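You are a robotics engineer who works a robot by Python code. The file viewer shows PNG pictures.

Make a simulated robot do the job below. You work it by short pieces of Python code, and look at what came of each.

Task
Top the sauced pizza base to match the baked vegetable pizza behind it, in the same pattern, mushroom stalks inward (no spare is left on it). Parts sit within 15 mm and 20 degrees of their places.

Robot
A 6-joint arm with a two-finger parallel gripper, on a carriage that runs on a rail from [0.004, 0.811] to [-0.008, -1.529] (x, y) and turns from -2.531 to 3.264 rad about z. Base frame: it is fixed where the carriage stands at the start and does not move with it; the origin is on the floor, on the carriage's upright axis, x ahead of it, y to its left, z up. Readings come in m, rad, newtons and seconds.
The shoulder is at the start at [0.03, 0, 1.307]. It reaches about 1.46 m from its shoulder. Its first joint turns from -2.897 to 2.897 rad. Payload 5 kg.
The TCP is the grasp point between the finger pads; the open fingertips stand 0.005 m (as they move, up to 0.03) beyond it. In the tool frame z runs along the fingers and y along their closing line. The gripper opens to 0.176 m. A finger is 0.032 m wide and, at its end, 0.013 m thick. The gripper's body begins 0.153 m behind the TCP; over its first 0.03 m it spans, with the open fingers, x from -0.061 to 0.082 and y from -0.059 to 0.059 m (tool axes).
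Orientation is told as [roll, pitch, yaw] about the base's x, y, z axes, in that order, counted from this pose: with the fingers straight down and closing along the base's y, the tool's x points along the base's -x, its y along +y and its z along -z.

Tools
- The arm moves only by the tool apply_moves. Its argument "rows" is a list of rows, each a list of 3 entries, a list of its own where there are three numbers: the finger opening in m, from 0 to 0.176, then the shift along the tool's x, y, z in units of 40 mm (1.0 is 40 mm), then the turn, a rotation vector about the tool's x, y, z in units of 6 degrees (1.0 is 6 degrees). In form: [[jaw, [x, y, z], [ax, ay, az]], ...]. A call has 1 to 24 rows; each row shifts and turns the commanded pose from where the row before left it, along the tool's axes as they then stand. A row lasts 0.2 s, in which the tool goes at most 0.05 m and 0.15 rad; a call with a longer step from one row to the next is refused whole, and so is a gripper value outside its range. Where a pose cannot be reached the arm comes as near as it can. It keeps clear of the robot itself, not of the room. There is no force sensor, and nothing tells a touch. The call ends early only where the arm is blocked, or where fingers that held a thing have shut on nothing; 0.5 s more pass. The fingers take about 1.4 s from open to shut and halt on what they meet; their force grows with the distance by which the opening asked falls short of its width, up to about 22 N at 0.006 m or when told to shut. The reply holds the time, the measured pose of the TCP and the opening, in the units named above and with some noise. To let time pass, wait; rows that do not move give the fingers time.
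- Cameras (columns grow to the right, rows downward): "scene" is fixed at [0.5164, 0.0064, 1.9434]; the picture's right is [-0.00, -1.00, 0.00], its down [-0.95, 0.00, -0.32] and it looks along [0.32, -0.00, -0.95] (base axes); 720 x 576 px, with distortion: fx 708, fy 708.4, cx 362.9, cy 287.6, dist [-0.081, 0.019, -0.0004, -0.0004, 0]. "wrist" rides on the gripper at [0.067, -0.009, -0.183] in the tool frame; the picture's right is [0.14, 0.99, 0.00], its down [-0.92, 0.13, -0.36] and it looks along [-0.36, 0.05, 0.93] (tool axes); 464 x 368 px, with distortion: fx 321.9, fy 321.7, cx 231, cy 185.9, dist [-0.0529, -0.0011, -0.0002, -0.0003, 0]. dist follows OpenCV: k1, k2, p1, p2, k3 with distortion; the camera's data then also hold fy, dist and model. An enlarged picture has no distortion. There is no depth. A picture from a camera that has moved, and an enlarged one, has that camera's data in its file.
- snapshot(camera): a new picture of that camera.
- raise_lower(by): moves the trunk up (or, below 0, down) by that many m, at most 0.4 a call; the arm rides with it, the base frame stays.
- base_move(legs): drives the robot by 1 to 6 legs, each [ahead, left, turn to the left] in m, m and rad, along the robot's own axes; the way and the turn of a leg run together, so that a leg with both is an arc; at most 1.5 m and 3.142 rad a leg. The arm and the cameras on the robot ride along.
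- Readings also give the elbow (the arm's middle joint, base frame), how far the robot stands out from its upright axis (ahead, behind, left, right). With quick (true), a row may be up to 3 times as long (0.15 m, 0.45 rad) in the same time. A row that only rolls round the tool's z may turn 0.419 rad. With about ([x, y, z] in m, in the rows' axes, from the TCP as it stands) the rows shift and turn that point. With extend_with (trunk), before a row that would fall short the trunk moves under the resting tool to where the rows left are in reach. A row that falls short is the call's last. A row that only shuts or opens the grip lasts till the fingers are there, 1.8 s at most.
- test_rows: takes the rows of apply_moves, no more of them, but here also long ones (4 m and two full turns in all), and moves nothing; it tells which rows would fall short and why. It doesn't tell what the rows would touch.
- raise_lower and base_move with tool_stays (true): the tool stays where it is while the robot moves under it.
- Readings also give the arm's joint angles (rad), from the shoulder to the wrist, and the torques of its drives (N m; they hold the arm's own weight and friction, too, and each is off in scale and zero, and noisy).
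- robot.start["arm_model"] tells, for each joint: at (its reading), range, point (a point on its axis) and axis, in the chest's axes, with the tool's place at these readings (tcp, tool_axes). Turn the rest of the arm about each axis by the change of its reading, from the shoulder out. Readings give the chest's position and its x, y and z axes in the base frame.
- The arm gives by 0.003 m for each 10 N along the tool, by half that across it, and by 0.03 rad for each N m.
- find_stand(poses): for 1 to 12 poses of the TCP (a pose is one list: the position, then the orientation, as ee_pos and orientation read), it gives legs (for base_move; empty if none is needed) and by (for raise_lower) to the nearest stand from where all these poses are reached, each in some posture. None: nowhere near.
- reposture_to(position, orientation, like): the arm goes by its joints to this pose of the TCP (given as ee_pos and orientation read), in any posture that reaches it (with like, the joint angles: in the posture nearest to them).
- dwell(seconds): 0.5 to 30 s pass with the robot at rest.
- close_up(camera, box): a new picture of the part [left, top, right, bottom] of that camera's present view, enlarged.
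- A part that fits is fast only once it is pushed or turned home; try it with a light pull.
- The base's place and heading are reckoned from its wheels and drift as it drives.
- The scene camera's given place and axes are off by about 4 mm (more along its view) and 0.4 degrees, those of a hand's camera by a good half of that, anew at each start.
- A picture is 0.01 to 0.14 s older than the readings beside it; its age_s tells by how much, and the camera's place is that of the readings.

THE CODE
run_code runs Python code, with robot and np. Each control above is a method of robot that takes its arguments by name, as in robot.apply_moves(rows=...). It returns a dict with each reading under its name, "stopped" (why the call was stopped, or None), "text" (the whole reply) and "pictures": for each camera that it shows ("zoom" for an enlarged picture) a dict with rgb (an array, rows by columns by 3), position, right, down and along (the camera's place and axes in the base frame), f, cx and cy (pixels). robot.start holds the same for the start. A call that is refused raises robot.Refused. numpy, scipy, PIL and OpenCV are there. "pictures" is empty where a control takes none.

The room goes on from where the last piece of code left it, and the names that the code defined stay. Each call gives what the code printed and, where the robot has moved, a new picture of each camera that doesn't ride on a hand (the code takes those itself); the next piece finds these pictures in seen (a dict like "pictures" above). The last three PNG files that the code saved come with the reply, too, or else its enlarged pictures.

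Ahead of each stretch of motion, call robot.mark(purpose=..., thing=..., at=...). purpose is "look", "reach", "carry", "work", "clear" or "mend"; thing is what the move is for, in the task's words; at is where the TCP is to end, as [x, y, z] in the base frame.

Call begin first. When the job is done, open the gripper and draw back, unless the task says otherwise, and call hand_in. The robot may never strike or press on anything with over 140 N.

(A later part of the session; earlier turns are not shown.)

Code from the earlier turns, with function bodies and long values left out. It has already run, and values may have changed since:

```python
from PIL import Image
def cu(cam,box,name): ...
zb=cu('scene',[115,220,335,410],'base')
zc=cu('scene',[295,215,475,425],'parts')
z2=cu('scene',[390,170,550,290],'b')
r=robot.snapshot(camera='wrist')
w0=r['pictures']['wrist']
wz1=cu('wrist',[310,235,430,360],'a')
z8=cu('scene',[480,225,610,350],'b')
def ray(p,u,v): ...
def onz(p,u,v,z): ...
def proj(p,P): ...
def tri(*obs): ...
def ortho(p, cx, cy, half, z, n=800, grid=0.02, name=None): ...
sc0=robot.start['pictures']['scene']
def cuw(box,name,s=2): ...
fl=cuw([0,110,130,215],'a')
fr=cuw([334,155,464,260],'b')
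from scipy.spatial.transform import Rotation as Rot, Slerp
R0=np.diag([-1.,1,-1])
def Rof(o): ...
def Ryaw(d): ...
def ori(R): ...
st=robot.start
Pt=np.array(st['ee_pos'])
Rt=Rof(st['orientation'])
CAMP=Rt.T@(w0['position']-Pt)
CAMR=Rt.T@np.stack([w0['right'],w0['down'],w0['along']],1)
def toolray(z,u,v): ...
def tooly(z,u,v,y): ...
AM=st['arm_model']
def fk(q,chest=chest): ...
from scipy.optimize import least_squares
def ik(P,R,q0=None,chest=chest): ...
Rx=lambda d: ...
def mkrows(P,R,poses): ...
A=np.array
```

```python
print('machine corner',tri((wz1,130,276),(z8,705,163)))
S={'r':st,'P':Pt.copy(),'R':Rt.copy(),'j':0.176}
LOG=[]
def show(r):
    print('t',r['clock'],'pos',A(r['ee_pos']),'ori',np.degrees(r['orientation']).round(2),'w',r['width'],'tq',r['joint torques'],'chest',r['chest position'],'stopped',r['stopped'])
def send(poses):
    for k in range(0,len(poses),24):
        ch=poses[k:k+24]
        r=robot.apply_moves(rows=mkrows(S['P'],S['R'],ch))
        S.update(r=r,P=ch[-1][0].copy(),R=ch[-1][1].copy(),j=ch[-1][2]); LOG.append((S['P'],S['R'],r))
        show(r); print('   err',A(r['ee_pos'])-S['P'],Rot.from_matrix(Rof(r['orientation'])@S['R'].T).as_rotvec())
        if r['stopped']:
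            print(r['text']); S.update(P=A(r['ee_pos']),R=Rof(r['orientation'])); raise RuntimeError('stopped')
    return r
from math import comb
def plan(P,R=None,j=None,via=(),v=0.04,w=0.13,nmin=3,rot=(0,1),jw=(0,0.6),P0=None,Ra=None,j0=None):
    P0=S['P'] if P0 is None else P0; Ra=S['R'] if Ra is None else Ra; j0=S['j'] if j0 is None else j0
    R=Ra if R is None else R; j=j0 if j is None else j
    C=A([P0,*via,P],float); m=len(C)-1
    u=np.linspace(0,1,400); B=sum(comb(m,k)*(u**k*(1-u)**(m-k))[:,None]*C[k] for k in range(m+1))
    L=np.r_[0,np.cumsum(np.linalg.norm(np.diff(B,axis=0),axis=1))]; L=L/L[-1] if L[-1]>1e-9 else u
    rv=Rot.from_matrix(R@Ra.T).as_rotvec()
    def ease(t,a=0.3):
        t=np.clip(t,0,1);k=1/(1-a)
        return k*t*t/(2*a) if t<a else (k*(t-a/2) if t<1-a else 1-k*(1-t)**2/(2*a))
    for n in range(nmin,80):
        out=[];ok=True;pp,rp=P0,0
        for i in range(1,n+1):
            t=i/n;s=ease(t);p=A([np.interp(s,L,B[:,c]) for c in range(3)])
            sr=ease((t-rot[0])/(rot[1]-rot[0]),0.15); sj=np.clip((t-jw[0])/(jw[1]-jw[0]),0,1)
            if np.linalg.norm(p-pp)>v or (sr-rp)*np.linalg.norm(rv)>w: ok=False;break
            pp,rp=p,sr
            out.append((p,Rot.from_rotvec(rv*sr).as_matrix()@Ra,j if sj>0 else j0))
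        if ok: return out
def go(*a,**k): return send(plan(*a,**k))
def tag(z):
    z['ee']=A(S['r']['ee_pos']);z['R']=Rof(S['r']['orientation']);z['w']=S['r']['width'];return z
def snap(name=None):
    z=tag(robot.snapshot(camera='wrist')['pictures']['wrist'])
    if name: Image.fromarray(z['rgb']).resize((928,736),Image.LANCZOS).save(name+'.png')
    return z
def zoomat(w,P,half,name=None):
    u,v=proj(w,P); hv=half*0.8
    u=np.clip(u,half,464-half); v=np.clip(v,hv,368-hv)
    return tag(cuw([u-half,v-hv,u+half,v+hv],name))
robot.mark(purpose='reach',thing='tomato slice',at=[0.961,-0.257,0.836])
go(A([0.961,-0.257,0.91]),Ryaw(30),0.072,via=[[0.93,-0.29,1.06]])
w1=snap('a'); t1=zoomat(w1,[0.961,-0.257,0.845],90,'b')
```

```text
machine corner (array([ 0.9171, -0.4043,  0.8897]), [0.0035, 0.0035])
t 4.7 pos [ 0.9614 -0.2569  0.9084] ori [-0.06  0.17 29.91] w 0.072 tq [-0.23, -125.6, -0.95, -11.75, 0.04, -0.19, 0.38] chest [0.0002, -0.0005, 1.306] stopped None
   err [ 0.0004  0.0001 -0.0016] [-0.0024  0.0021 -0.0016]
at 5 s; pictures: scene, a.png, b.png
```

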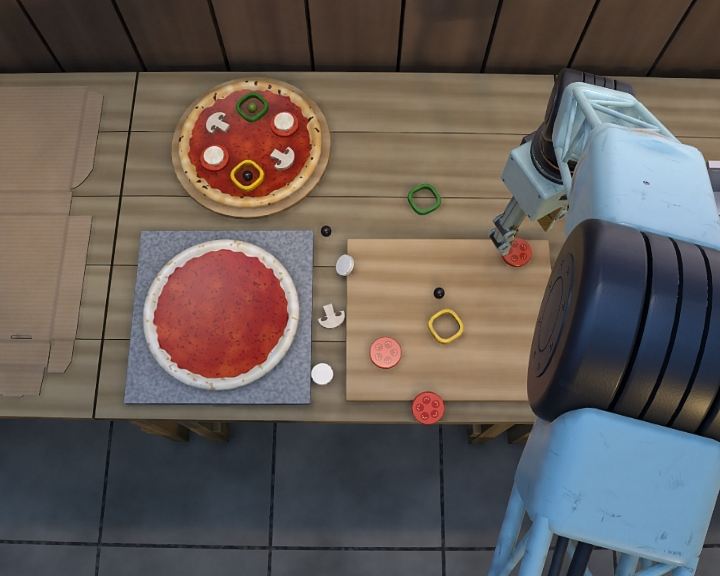

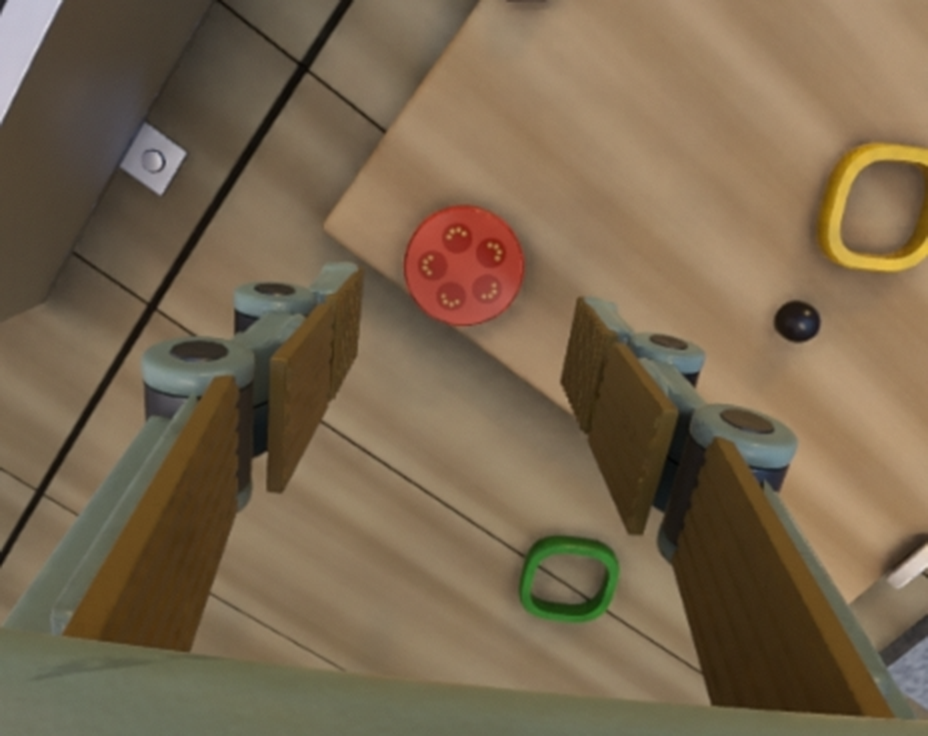

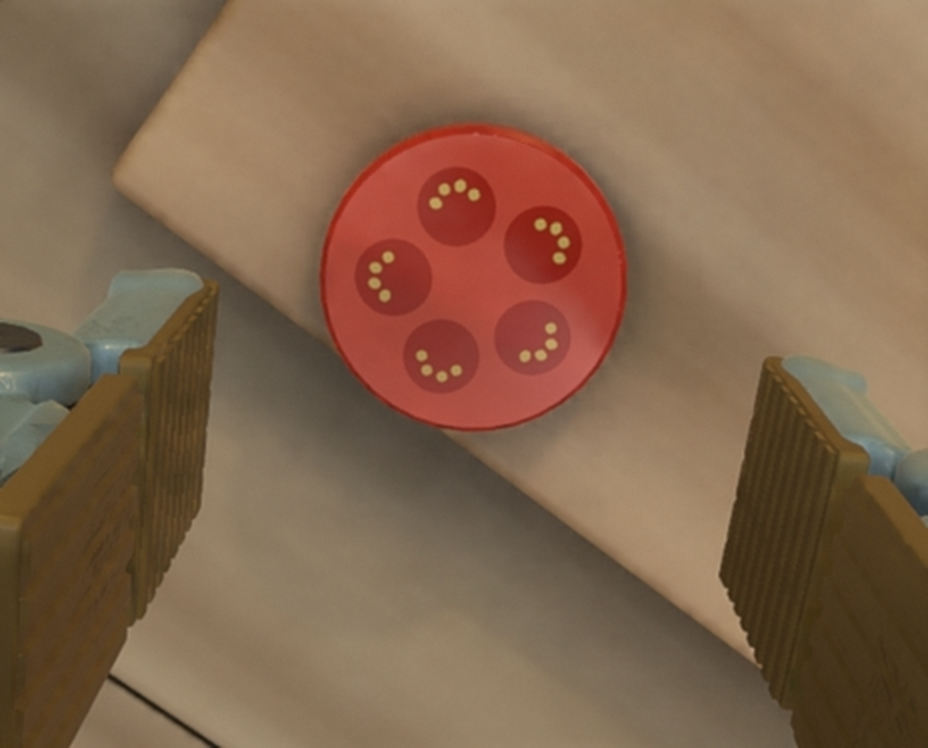

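```python
def tips(z,Ln,Lf,Rn,Rf,w):
    out=[]
    for a,b in ((Ln,Rn),(Lf,Rf)):
        da=toolray(z,*a);db=toolray(z,*b);da/=da[2];db/=db[2]
        D=w/(db[1]-da[1]); out.append((CAMP+da*D,CAMP+db*D))
    return out
print(tips(t1,(218,283),(200,506),(765,359),(720,575),0.072))
print(tooly(t1,218,283,-0.0345),tooly(t1,765,359,0.0375))
print('tomato',tri((wz1,291.75,259.25),(t1,473/2,284/2)),tri((z8,228,122),(t1,473/2,284/2)))
print('corner',tri((wz1,193,269),(t1,113/2,182/2)),tri((z8,374,69),(t1,113/2,182/2)))
print('seam',tri((wz1,287/2-.25,389/2-.25),(w1,303/2-.25,67/2-.25)),tri((z8,495,202),(w1,303/2-.25,67/2-.25)))
print('olive',tri((zc,508,215),(w1,797/2-.25,321/2-.25)))
print('gring',tri((z2,154,148),(w1,570/2-.25,581/2-.25)))
sf=cu('scene',[470,180,570,280],'a')
tg1=zoomat(w1,[1.08,-0.103,0.8],50,'b')
ts1=zoomat(w1,[0.95,-0.36,0.8],70,'c')
```

```text
[(array([ 0.0184, -0.0346,  0.0264]), array([0.0184, 0.0374, 0.0264])), (array([-0.0125, -0.0345,  0.0266]), array([-0.0126,  0.0375,  0.0266]))]
[ 0.0186 -0.0345  0.0254] [0.0183 0.0375 0.0269]
tomato (array([ 0.9526, -0.2604,  0.8186]), [0.001, 0.001]) (array([ 0.9565, -0.2592,  0.8257]), [0.0052, 0.0052])
corner (array([ 0.9772, -0.3182,  0.8111]), [0.0011, 0.0011]) (array([ 0.9778, -0.3148,  0.8275]), [0.0047, 0.0047])
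seam (array([ 0.9288, -0.3631,  0.8007]), [0.0016, 0.0016]) (array([ 0.9288, -0.3555,  0.8259]), [0.003, 0.003])
olive (array([ 0.8838, -0.1243,  0.8169]), [0.0055, 0.0055])
gring (array([ 1.0649, -0.1033,  0.8028]), [0.0063, 0.0063])
a (579, 720, 3) {'position': array([0.5164, 0.0064, 1.9434]), 'right': array([-0.0008, -1.    ,  0.    ]), 'down': array([-0.9469,  0.0008, -0.3215]), 'along': array([ 0.3215, -0.0003, -0.9469]), 'f': 4062.4, 'cx': -547.3, 'cy': 622.2, 'age_s': 0.13}
at 5 s; pictures: a.png, b.png, c.png
```

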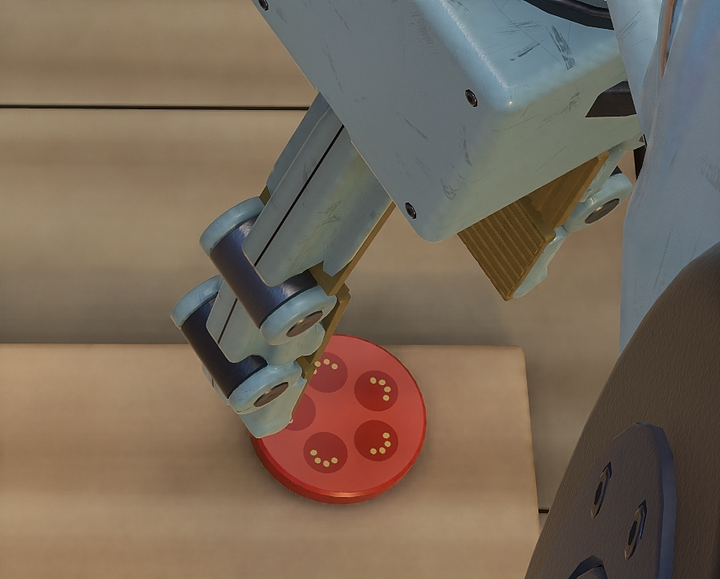

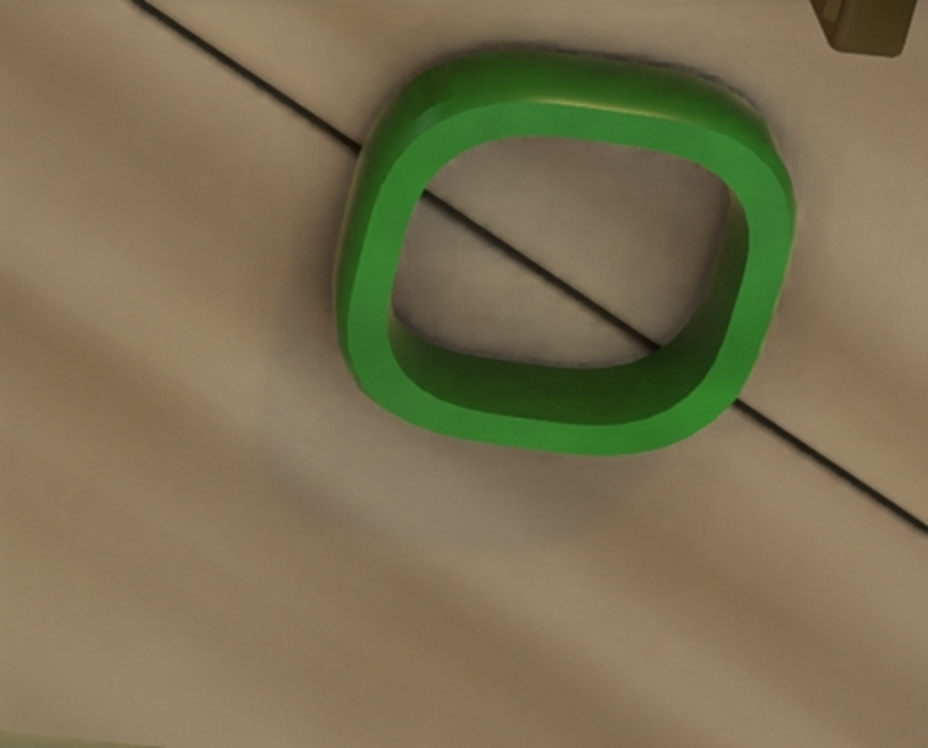

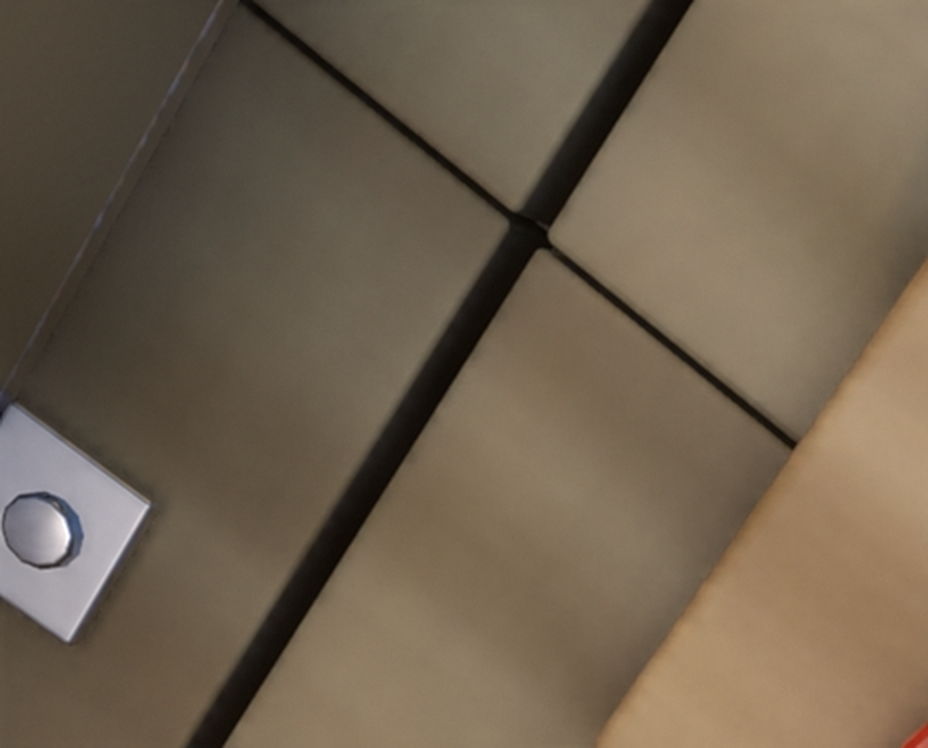

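```python
def camR(p): 
    M=np.stack([p['right'],p['down'],p['along']],1); U,_,V=np.linalg.svd(M); return U@V
for z in (w1,t1,tg1): print(z['position'],z['R'].T@(z['position']-z['ee']),(z['R'].T@camR(z)).T.ravel())
OBS=[] # (name, pic, stop or None for scene, u, v)
def ob(n,p,stop,u,v,s=None):
    if s is None: s=1 if stop is None else 2
    OBS.append((n,p,stop,(u+.5)/s-.5,(v+.5)/s-.5))
for n,a,b in [('seam',(287,389),(495,202)),('T1',(584,519),(228,122)),('bcorner',(386,538),(374,69)),('gill1',(488,239),(436,397)),('gill2',(565,205),(384,437)),('stalk a',(527,280),(386,361)),('stalk b',(571,260),(353,386)),('capR',(461,259),(450,375)),('capL',(598,200),(357,447)),('bin',(305,365),(656,304))]:
    ob(n,wz1,0,*a); ob(n,z8,None,*b)
ob('T1',t1,1,473,284); ob('bcorner',t1,1,113,182); ob('seam',ts1,1,529,231)
ob('plate1',ts1,1,151,503); ob('plate1',z8,None,538,52)
ob('olB',w1,1,797,321); ob('olB',zc,None,508,215)
ob('gring',tg1,1,570,279); ob('gring',z2,None,154,148)
FOBS=[] # fingertip corners: (pic, stop, is_scene, sx, sy, width, key, u, v)
def fob(p,stop,w,key,Ln=None,Lf=None,Rn=None,Rf=None):
    for a,sx,sy in ((Ln,1,-1),(Lf,-1,-1),(Rn,1,1),(Rf,-1,1)):
        if a: FOBS.append((p,stop,False,sx,sy,w,key,a[0]/2-.25,a[1]/2-.25))
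fob(fl,0,.1762,'open',Ln=(643,165),Lf=(651,503)); fob(fr,0,.1762,'open',Rn=(297,116),Rf=(201,424))
fob(t1,1,.072,'72',(218,283),(200,506),(765,359),(720,575))
FOBS.append((sf,1,True,1,-1,.072,'72',506,301))
STOPS={0:w0,1:w1}
CAMP=A([0.067,-0.009,-0.1833])
def BA(verbose=True):
    names=sorted({o[0] for o in OBS}); keys=sorted({f[6] for f in FOBS}); sts=sorted(STOPS)
    X0=[tri(*[(o[1],o[3],o[4]) for o in OBS if o[0]==n])[0] for n in names]
    x0=np.r_[np.zeros(12),np.zeros(6*len(sts)),[0.005 if k=='open' else 0.028 for k in keys],0.016,np.ravel(X0)]
    def loc(p,u,v): return camR(p).T@ray(p,u,v)[1]
    Lo=[loc(o[1],o[3],o[4]) for o in OBS]; Lf=[loc(f[0],f[7],f[8]) for f in FOBS]
    RS={s:camR(STOPS[s]) for s in sts}; Rs0=camR(sc0)
    def f(x):
        res=[x[0:3]/A([.004,.004,.006]),x[3:6]/.006,x[6:9]/A([.0022,.0022,.0035]),x[9:12]/.0035]
        cams={None:(sc0['position']+Rs0@x[0:3],Rs0@Rot.from_rotvec(x[3:6]).as_matrix())};tools={}
        dW=Rot.from_rotvec(x[9:12]).as_matrix()
        for i,s in enumerate(sts):
            e=x[12+6*i:18+6*i]; res+= [e[:3]/.0005,e[3:]/.0012]
            Rtool=RS[s]@CAMR.T; Ptool=STOPS[s]['position']-Rtool@CAMP+e[:3]; Rtool=Rot.from_rotvec(e[3:]).as_matrix()@Rtool
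            tools[s]=(Ptool,Rtool); cams[s]=(Ptool+Rtool@(CAMP+CAMR@x[6:9]),Rtool@CAMR@dW)
        k0=12+6*len(sts); tz=dict(zip(keys,x[k0:])); hw=x[k0+len(keys)]; X=dict(zip(names,x[k0+len(keys)+1:].reshape(-1,3)))
        res+=[[(tz['open']-0.0045)/.0007],[(hw-.0157)/.0005]]
        def rr(cam,P,l,p):
            q=cam[1].T@(P-cam[0]); return (q[:2]/q[2]-l[:2]/l[2])*p['f']/(1.5 if p['f']>1500 else 1.0 if p['f']>400 else .6)
        for o,l in zip(OBS,Lo): res.append(rr(cams[o[2]],X[o[0]],l,o[1]))
        for o,l in zip(FOBS,Lf):
            P=tools[o[1]][0]+tools[o[1]][1]@A([o[3]*hw,o[4]*o[5]/2,tz[o[6]]]); res.append(rr(cams[None if o[2] else o[1]],P,l,o[0])/1.5)
        return np.concatenate(res)
    s=least_squares(f,x0,x_scale=1e-3,loss='soft_l1',f_scale=2); x=s.x; sd=np.sqrt(np.diag(np.linalg.inv(s.jac.T@s.jac)))
    k0=12+6*len(sts)
    global CAL,PTS
    CAL=x[:12]; PTS=dict(zip(names,x[k0+len(keys)+1:].reshape(-1,3)))
    print('cost',s.cost,len(s.fun)-len(x),'max',np.abs(s.fun).max(),'cal',CAL,'\nsd',sd[:12]); print('tips',{k:round(v,4) for k,v in zip(keys,x[k0:])},x[k0+len(keys)])
    if verbose:
        for n,e in zip(names,sd[k0+len(keys)+1:].reshape(-1,3)):
            if verbose is True or any(n.startswith(v) for v in verbose): print(n,PTS[n],e)
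def cor(p):
    sc=np.allclose(p['position'],sc0['position']); c=CAL[:6] if sc else CAL[6:]
    R=camR(p); q=dict(p); q['position']=p['position']+R@c[:3]; R=R@Rot.from_rotvec(c[3:]).as_matrix()
    q['right'],q['down'],q['along']=R.T; return q
BA()
```

```text
[ 0.9076 -0.2972  1.0928] [ 0.0673 -0.0083 -0.1842] [ 0.1383  0.9904  0.0002 -0.9227  0.1289 -0.3633 -0.3598  0.05    0.9317]
[ 0.9076 -0.2972  1.0928] [ 0.0673 -0.0083 -0.1842] [ 0.1383  0.9904  0.0002 -0.9227  0.1289 -0.3633 -0.3598  0.05    0.9317]
[ 0.9076 -0.2972  1.0928] [ 0.0673 -0.0083 -0.1842] [ 0.1383  0.9904  0.0002 -0.9227  0.1289 -0.3633 -0.3598  0.05    0.9317]
cost 5.952120856838929 36 max 0.8735269806041533 cal [ 0.0012  0.0014  0.0048 -0.0052  0.0031 -0.0033 -0.0019  0.001   0.0012
 -0.0028 -0.0007  0.0018] 
sd [0.0034 0.0035 0.0048 0.0029 0.0029 0.0027 0.0006 0.0006 0.0007 0.0024
 0.0024 0.0013]
tips {'72': np.float64(0.0289), 'open': np.float64(0.0044)} 0.01564287832046929
T1 [ 0.9561 -0.2615  0.8188] [0.0007 0.0006 0.002 ]
bcorner [ 0.9809 -0.3193  0.8107] [0.0008 0.0006 0.002 ]
bin [ 0.8711 -0.396   0.8633] [0.0009 0.0008 0.0016]
capL [ 0.8315 -0.2991  0.8198] [0.0009 0.0008 0.0018]
capR [ 0.8582 -0.3347  0.8204] [0.0009 0.0008 0.0018]
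gill1 [ 0.8498 -0.3288  0.8206] [0.0009 0.0008 0.0018]
gill2 [ 0.8348 -0.3089  0.8202] [0.0009 0.0008 0.0018]
gring [ 1.06   -0.107   0.8085] [0.0011 0.0012 0.002 ]
olB [ 0.8824 -0.1262  0.8138] [0.0008 0.0011 0.002 ]
plate1 [ 0.9915 -0.3854  0.8027] [0.0021 0.0021 0.0064]
seam [ 0.9326 -0.3638  0.7995] [0.0007 0.0007 0.0017]
stalk a [ 0.8633 -0.3119  0.8205] [0.0009 0.0007 0.0018]
stalk b [ 0.8545 -0.2997  0.8192] [0.0009 0.0008 0.0019]
at 5 s; pictures: none, as the robot has not moved
```

```python
dR=R0@Rt.T; S['P']=Pt+dR@(S['P']-Pt); S['R']=dR@S['R']
robot.mark(purpose='reach',thing='tomato slice',at=[0.956,-0.2615,0.8445])
go(A([0.956,-0.2615,0.8445]),Ryaw(30),via=[[0.956,-0.2615,0.88]],v=0.025)
w2=snap(); t2=zoomat(w2,[0.956,-0.2615,0.818],80,'b')
def tcp_of(w):
    R=camR(w)@CAMR.T; return w['position']-R@CAMP, np.degrees(ori(R))
print(tcp_of(w2),tcp_of(t2),fk(S['r']['joint angles'])[0])
sf2=cu('scene',[470,200,570,300],'a')
```

```text
t 5.9 pos [ 0.9567 -0.2604  0.8466] ori [ 0.34  0.29 29.97] w 0.072 tq [-0.04, -120.01, -1.61, -9.13, -0.11, -0.56, 0.34] chest [0.0, -0.0004, 1.3061] stopped None
   err [0.0007 0.0011 0.0021] [ 0.0027  0.0073 -0.0006]
(array([ 0.957 , -0.2629,  0.8471]), array([ 0.104 ,  0.0178, 29.6598])) (array([ 0.957 , -0.2629,  0.847 ]), array([ 0.1263,  0.0018, 29.6565])) [ 0.9564 -0.2628  0.8452]
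a (579, 720, 3) {'position': array([0.5164, 0.0064, 1.9434]), 'right': array([-0.0008, -1.    ,  0.    ]), 'down': array([-0.9469,  0.0008, -0.3215]), 'along': array([ 0.3215, -0.0003, -0.9469]), 'f': 4065.8, 'cx': -548.1, 'cy': 506.8, 'age_s': 0.128}
at 6 s; pictures: scene, b.png, a.png
```

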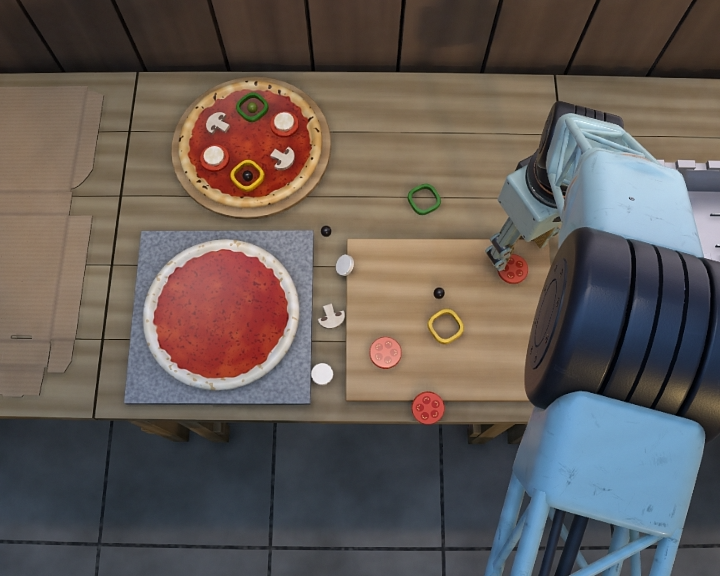

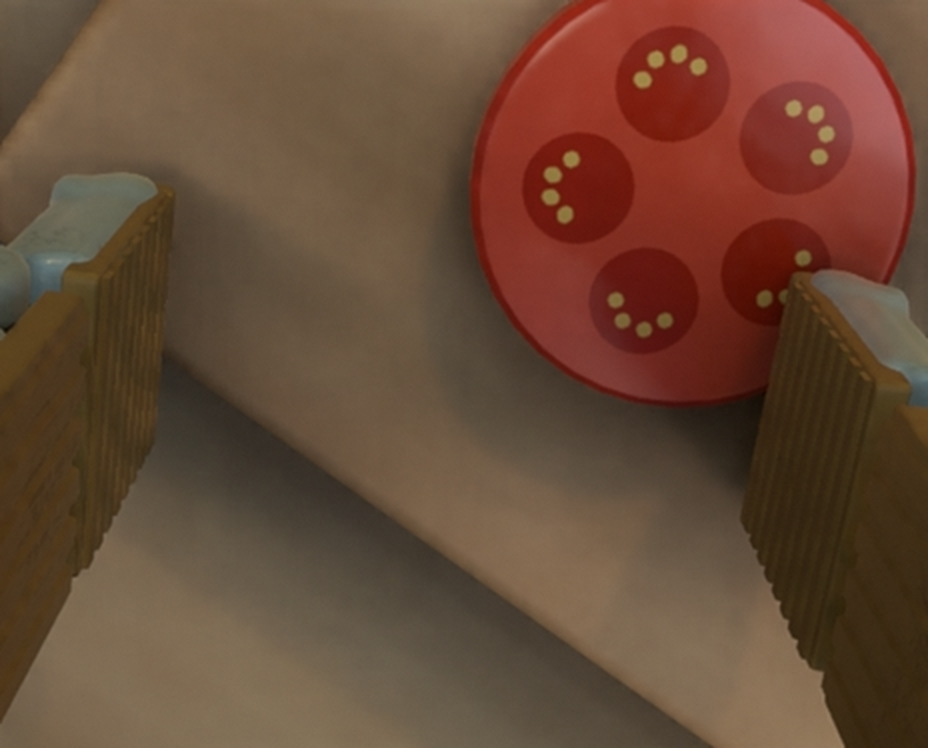

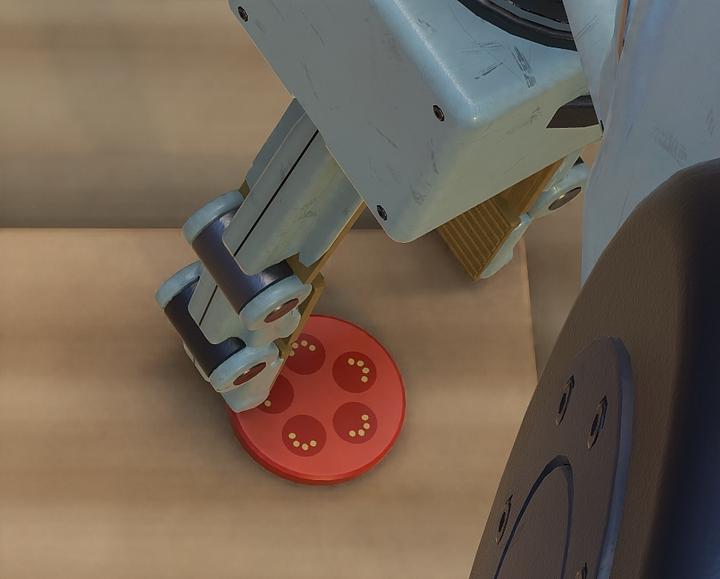

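```python
def wp(z,u,v,h): return onz(cor(z),u/2-.25,v/2-.25,h)
cs=A([wp(t2,u,v,0.819) for u,v in [(673,84),(797,138),(578,188),(643,300),(777,272)]]); T1=cs.mean(0); print(T1,np.linalg.norm(cs-T1,axis=1))
cs=A([wp(t1,u,v,0.819) for u,v in [(457,206),(543,244),(393,277),(441,357),(533,338)]]); print(cs.mean(0),np.linalg.norm(cs-cs.mean(0),axis=1))
print(onz(cor(sf2),319,396,0.819))
robot.mark(purpose='mend',thing='tomato slice',at=[T1[0],T1[1],0.843])
p=S['P']
go(A([T1[0],T1[1],0.862]),via=[[p[0],p[1],0.868]],v=0.02,j=0.076)
w3=snap(); t3=zoomat(w3,T1,80,'b'); print(tcp_of(w3))
```

```text
[ 0.9254 -0.2544  0.819 ] [0.0133 0.0133 0.0134 0.0133 0.0134]
[ 0.9561 -0.2614  0.819 ] [0.0135 0.0135 0.0135 0.0136 0.0136]
[ 0.9251 -0.2529  0.819 ]
t 7.2 pos [ 0.925  -0.254   0.8648] ori [-0.11 -0.52 29.79] w 0.0759 tq [-0.98, -122.05, -1.62, -9.43, -0.15, -0.59, 0.31] chest [-0.0001, -0.0005, 1.306] stopped None
   err [-0.0004  0.0004  0.0028] [ 0.0028 -0.0088 -0.0036]
(array([ 0.9255, -0.2566,  0.864 ]), array([-0.2692, -0.5063, 29.7698]))
at 7 s; pictures: scene, b.png
```

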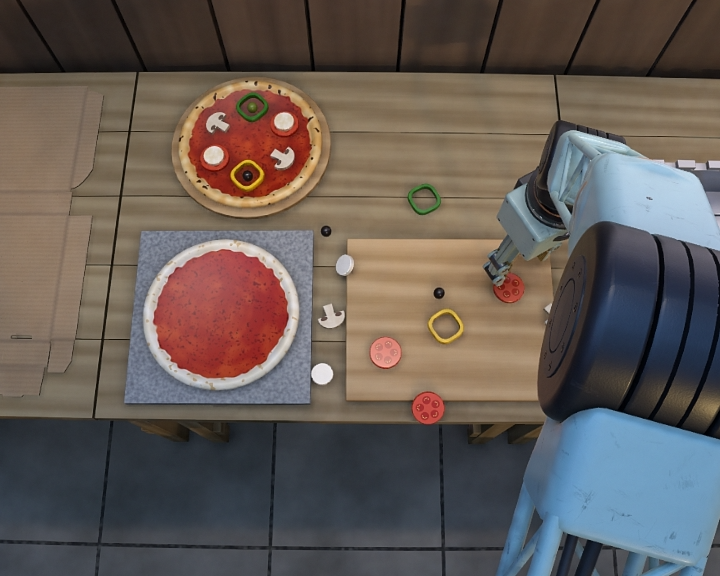

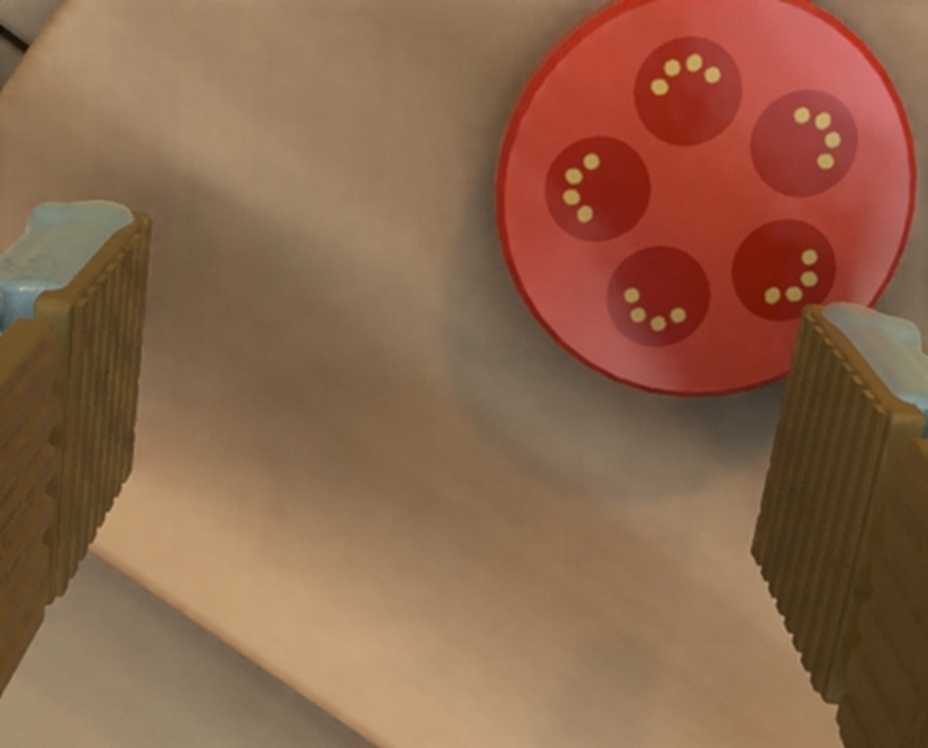

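```python
cs=A([wp(t3,u,v,0.819) for u,v in [(688,91),(804,143),(598,189),(658,296),(783,270)]]); T1=cs.mean(0); print(T1,np.linalg.norm(cs-T1,axis=1))
import time
def redblob(w,near,h):
    raw,_=ortho(cor(w),near[0],near[1],0.06,h,n=300,grid=0)
    a=raw.astype(float); m=(a[...,0]>1.7*a[...,1])&(a[...,0]>90)&(a[...,2]>0.6*a[...,1])
    i,j=np.nonzero(m); return A([near[0]+.06-(i.mean()+.5)*.0004,near[1]+.06-(j.mean()+.5)*.0004]),m.sum()
for k in range(3):
    w=snap('a'); print(redblob(w,T1,0.819),tcp_of(w)); time.sleep(0.5)
```

```text
[ 0.8919 -0.2447  0.819 ] [0.0134 0.0135 0.0134 0.0134 0.0135]
(array([ 0.8912, -0.2466]), np.int64(10949)) (array([ 0.9255, -0.2566,  0.864 ]), array([-0.2692, -0.5063, 29.7698]))
(array([ 0.8913, -0.2466]), np.int64(11070)) (array([ 0.9255, -0.2566,  0.864 ]), array([-0.2692, -0.5063, 29.7698]))
(array([ 0.8913, -0.2466]), np.int64(11122)) (array([ 0.9255, -0.2566,  0.864 ]), array([-0.2692, -0.5063, 29.7698]))
at 7 s; pictures: a.png
```

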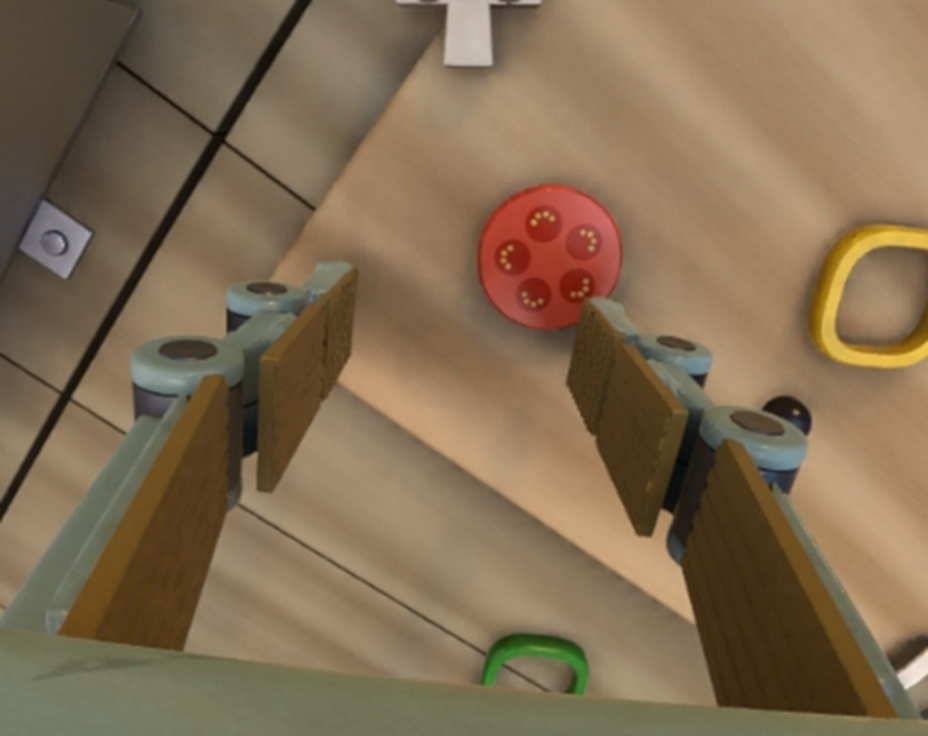

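```python
s_=0.3627;c_=np.sqrt(1-s_**2);a8=np.radians(8)
rt=A([np.sin(a8),np.cos(a8),0]);al=A([-np.cos(a8)*s_,np.sin(a8)*s_,c_]);CAMR=np.stack([rt,np.cross(al,rt),al],1)
def est(w):
    r=S['r']; a=tcp_of(w)[0]; b=A(r['ee_pos']); c,Rf,_=fk(r['joint angles'],A([0,0,1.307]))
    print('cam-S',a-S['P'],'ee-S',b-S['P'],'fk-S',c-S['P'],'\n  ori cam',tcp_of(w)[1].round(2),'ee',np.degrees(r['orientation']).round(2),'fk',np.degrees(ori(Rf)).round(2))
    return (a+b)/2
est(w3)
robot.mark(purpose='mend',thing='tomato slice',at=[T1[0],T1[1],0.843])
go(A([T1[0],T1[1]+0.0005,0.856]),v=0.02)
w4=snap(); t4=zoomat(w4,T1,80,'b'); est(w4); print(redblob(w4,T1,0.819))
```

```text
cam-S [-0.0003 -0.002   0.0019] ee-S [-0.0004  0.0004  0.0028] fk-S [-0.0004 -0.0005  0.0008] 
  ori cam [-0.16 -0.43 29.81] ee [-0.11 -0.52 29.79] fk [-0.19 -0.52 29.88]
t 8.3 pos [ 0.8913 -0.2438  0.8547] ori [-0.23 -0.29 29.85] w 0.0759 tq [-1.1, -119.87, -1.67, -8.8, 0.08, -0.5, 0.3] chest [0.0001, -0.0006, 1.306] stopped None
   err [-0.0006  0.0004 -0.0013] [-0.001  -0.0063 -0.0026]
cam-S [-0.0013 -0.001  -0.001 ] ee-S [-0.0006  0.0004 -0.0013] fk-S [-0.0009 -0.0009 -0.0014] 
  ori cam [-0.15 -0.3  29.77] ee [-0.23 -0.29 29.85] fk [-0.17 -0.29 29.83]
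(array([ 0.8903, -0.2453]), np.int64(12948))
at 8 s; pictures: scene, b.png
```

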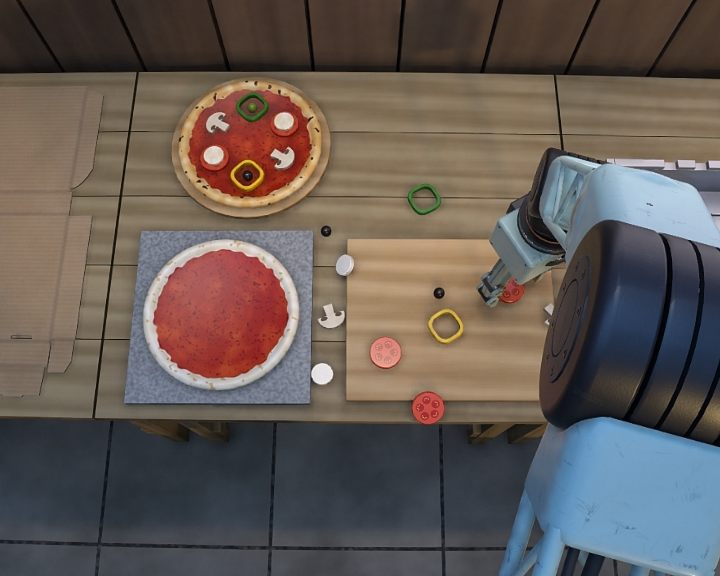

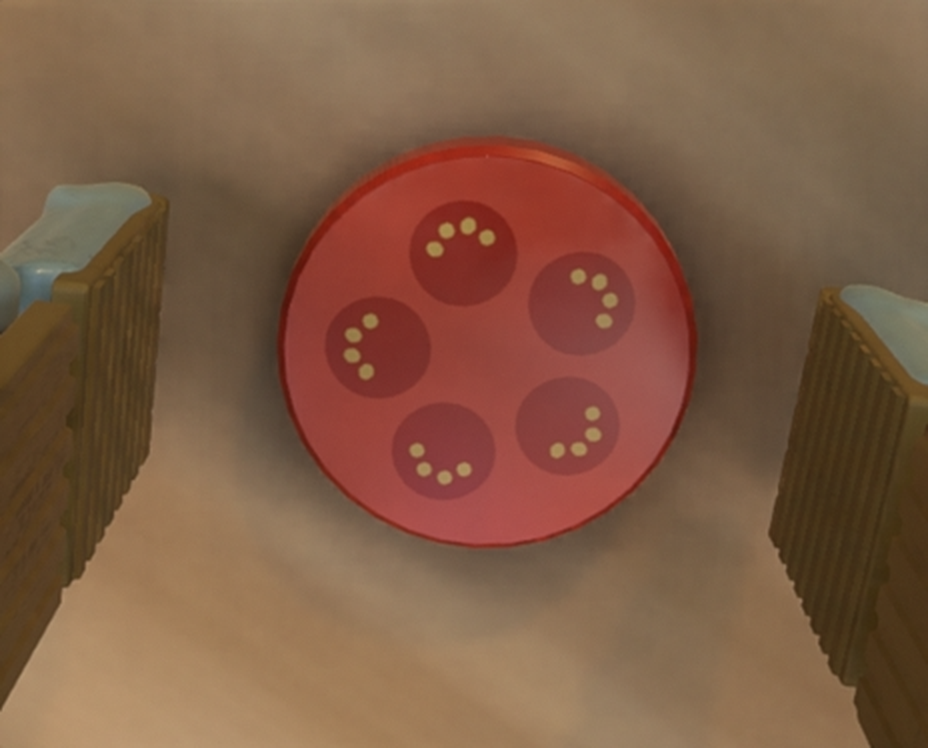

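```python
def grip(j):
    return send([(S['P'],S['R'],j)])
cs=A([wp(t4,u,v,0.819) for u,v in [(463,253),(582,303),(378,347),(444,451),(568,426)]]); T1=cs.mean(0); print(T1,np.linalg.norm(cs-T1,axis=1), 'dia',np.linalg.norm(wp(t4,278,345,.817)-wp(t4,698,345,.817)))
robot.mark(purpose='reach',thing='tomato slice',at=[T1[0],T1[1],0.8435])
ps=plan(A([T1[0]+.0005,T1[1]+.0005,0.8435]),v=0.01,nmin=2)
send(ps+[(ps[-1][0],ps[-1][1],0.044)])
w5=snap(); t5=zoomat(w5,T1,80,'b'); est(w5)
sf3=cu('scene',[465,245,565,345],'a')
```

```text
[ 0.891  -0.2444  0.819 ] [0.0134 0.0134 0.0134 0.0134 0.0135] dia 0.05193391788692604
t 10.9 pos [ 0.8911 -0.2439  0.8431] ori [ 0.   -0.11 29.85] w 0.0401 tq [-1.02, -121.57, -1.59, -8.55, -0.11, -0.33, 0.39] chest [0.0001, -0.0005, 1.306] stopped None
   err [-0.0004  0.     -0.0004] [ 0.001  -0.0017 -0.0026]
cam-S [-0.0014 -0.0018  0.0007] ee-S [-0.0004  0.     -0.0004] fk-S [ 0.0001 -0.0016 -0.0006] 
  ori cam [ 0.03 -0.07 29.85] ee [ 0.   -0.11 29.85] fk [ 0.01 -0.07 29.88]
a (579, 720, 3) {'position': array([0.5164, 0.0064, 1.9434]), 'right': array([-0.0008, -1.    ,  0.    ]), 'down': array([-0.9469,  0.0008, -0.3215]), 'along': array([ 0.3215, -0.0003, -0.9469]), 'f': 4069.1, 'cx': -519.0, 'cy': 246.4, 'age_s': 0.125}
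at 11 s; pictures: scene, b.png, a.png
```

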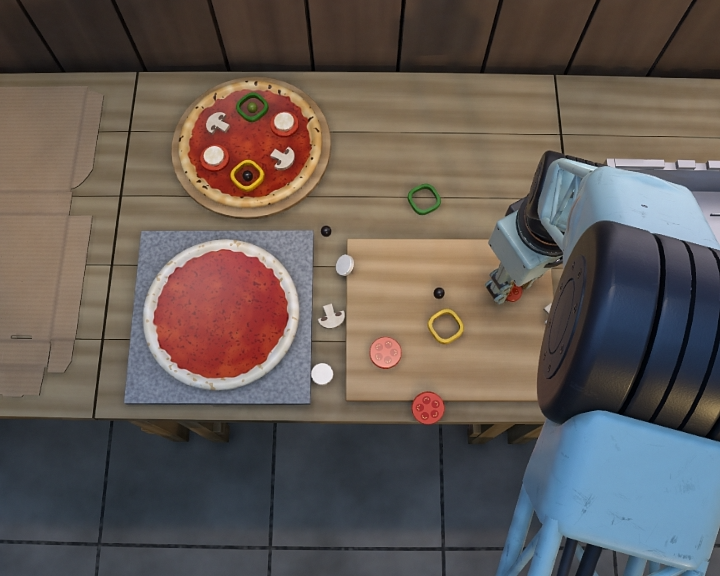

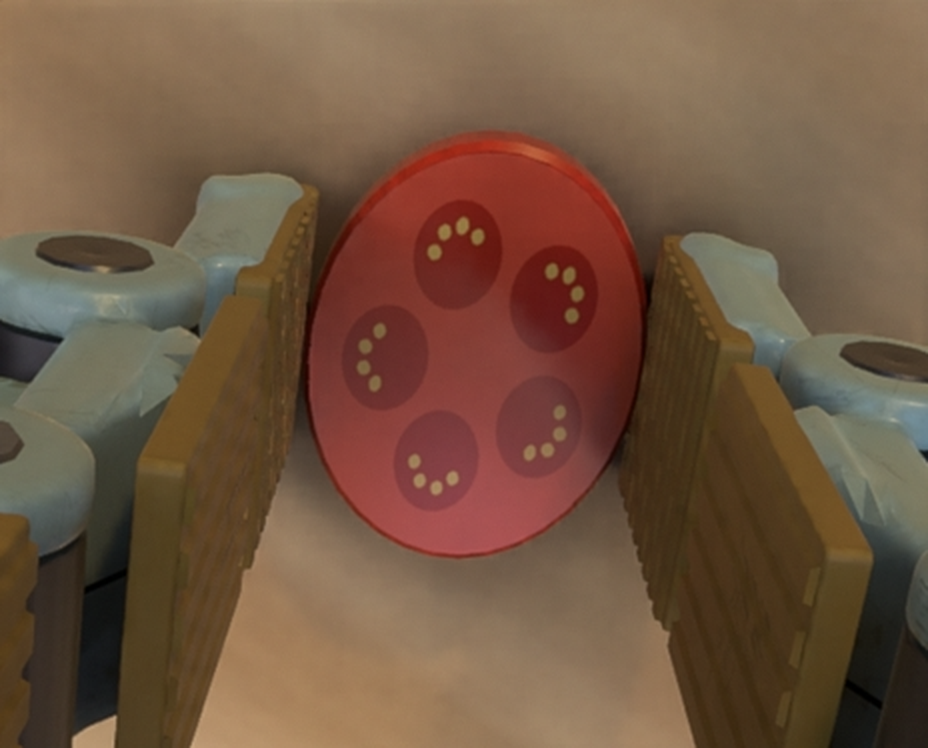

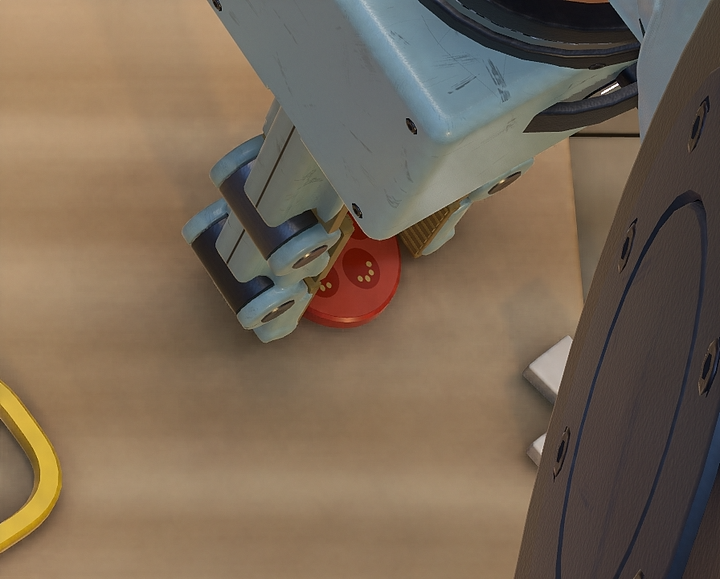

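```python
r=grip(0.049)
w5=snap(); t5=zoomat(w5,T1,80,'b'); est(w5); print(r['text'])
```

```text
t 11.3 pos [ 0.8912 -0.2439  0.843 ] ori [ 0.   -0.11 29.85] w 0.0493 tq [-0.79, -121.53, -0.93, -9.19, -0.01, -0.27, 0.42] chest [0.0001, -0.0005, 1.306] stopped None
   err [-0.0003  0.     -0.0005] [ 0.001  -0.0017 -0.0026]
cam-S [-0.0013 -0.0018  0.0006] ee-S [-0.0003  0.     -0.0005] fk-S [ 0.0001 -0.0016 -0.0006] 
  ori cam [ 0.02 -0.08 29.85] ee [ 0.   -0.11 29.85] fk [ 0.01 -0.07 29.88]
clock: 11.3
ee_pos: [0.8912, -0.2439, 0.843]
orientation: [0.0, -0.002, 0.521]
width: 0.0493
joint angles: [0.278, 1.122, 0.0, 1.452, 0.002, 0.567, -0.801]
joint torques: [-0.79, -121.53, -0.93, -9.19, -0.01, -0.27, 0.42]
elbow: [0.6113, -0.1643, 1.5485]
joints allow a turn about the tool's z of: [3.665, -2.094]
trunk travel left (down, up): [-0.274, 0.076]
robot x, y, heading: [-0.0026, 0.0017, -0.001]
stands out: [0.958, 0.247, 1.042, 1.76]
chest position: [0.0001, -0.0005, 1.306]
chest axes: [[1.0, 0.0, 0.0], [0.0, 1.0, 0.0], [0.0, 0.0, 1.0]]
at 12 s; pictures: scene, b.png
```

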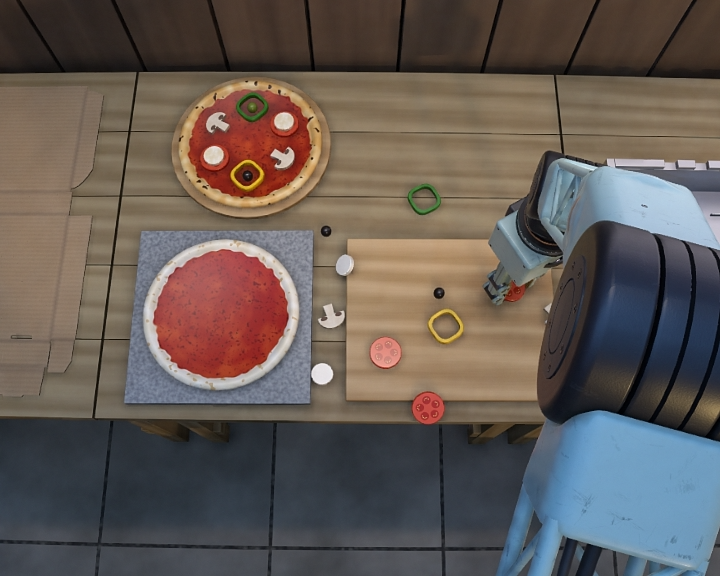

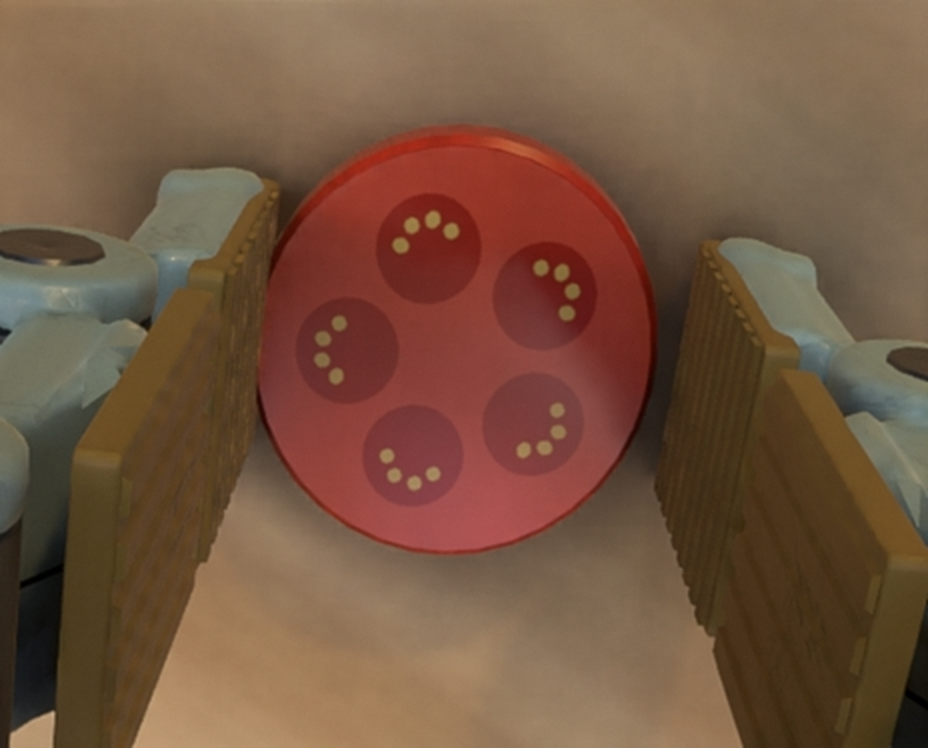

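```python
w5=snap(); t5=zoomat(w5,T1,80,'b')
print(tips(t5,(280,184),(250,440),(704,242),(655,483),0.0493))
```

```text
[(array([ 0.0183, -0.0234,  0.0264]), array([0.0184, 0.0259, 0.0264])), (array([-0.0132, -0.0237,  0.0263]), array([-0.0119,  0.0256,  0.0263]))]
at 12 s; pictures: b.png
```

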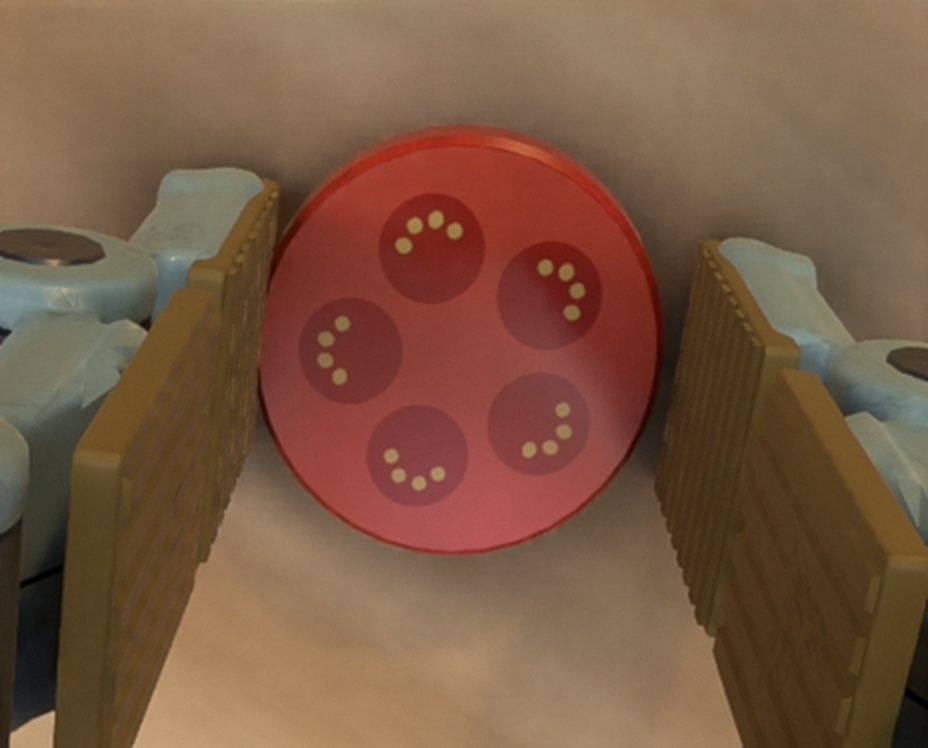

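```python
r=grip(0.046)
w5=snap(); t5=zoomat(w5,T1,80,'b')
# base centre with the corrected scene camera
def circfit(P):
    P=A(P)[:,:2]; M=np.c_[2*P,np.ones(len(P))]; s=np.linalg.lstsq(M,(P**2).sum(1),rcond=None)[0]; r=np.sqrt(s[2]+s[0]**2+s[1]**2)
    return s[:2],r,np.std(np.linalg.norm(P-s[:2],axis=1))
for h in (0.815,0.82,0.825):
    print(h,circfit([onz(cor(zb),u,v,h) for u,v in [(366,60),(112,300),(588,275),(335,516)]]))
```

```text
t 12.3 pos [ 0.8912 -0.2439  0.8432] ori [ 0.   -0.11 29.85] w 0.0467 tq [-0.68, -118.87, -1.36, -8.46, -0.12, -0.48, 0.39] chest [-0.0001, -0.0004, 1.306] stopped None
   err [-0.0003  0.     -0.0003] [ 0.001  -0.0017 -0.0026]
0.815 (array([0.8478, 0.2366]), np.float64(0.13015549811861538), np.float64(2.6126655320307646e-05))
0.82 (array([0.8463, 0.2356]), np.float64(0.12957620113073767), np.float64(2.601037062275007e-05))
0.825 (array([0.8449, 0.2345]), np.float64(0.12899690414286022), np.float64(2.5894085925203628e-05))
at 12 s; pictures: scene, b.png
```

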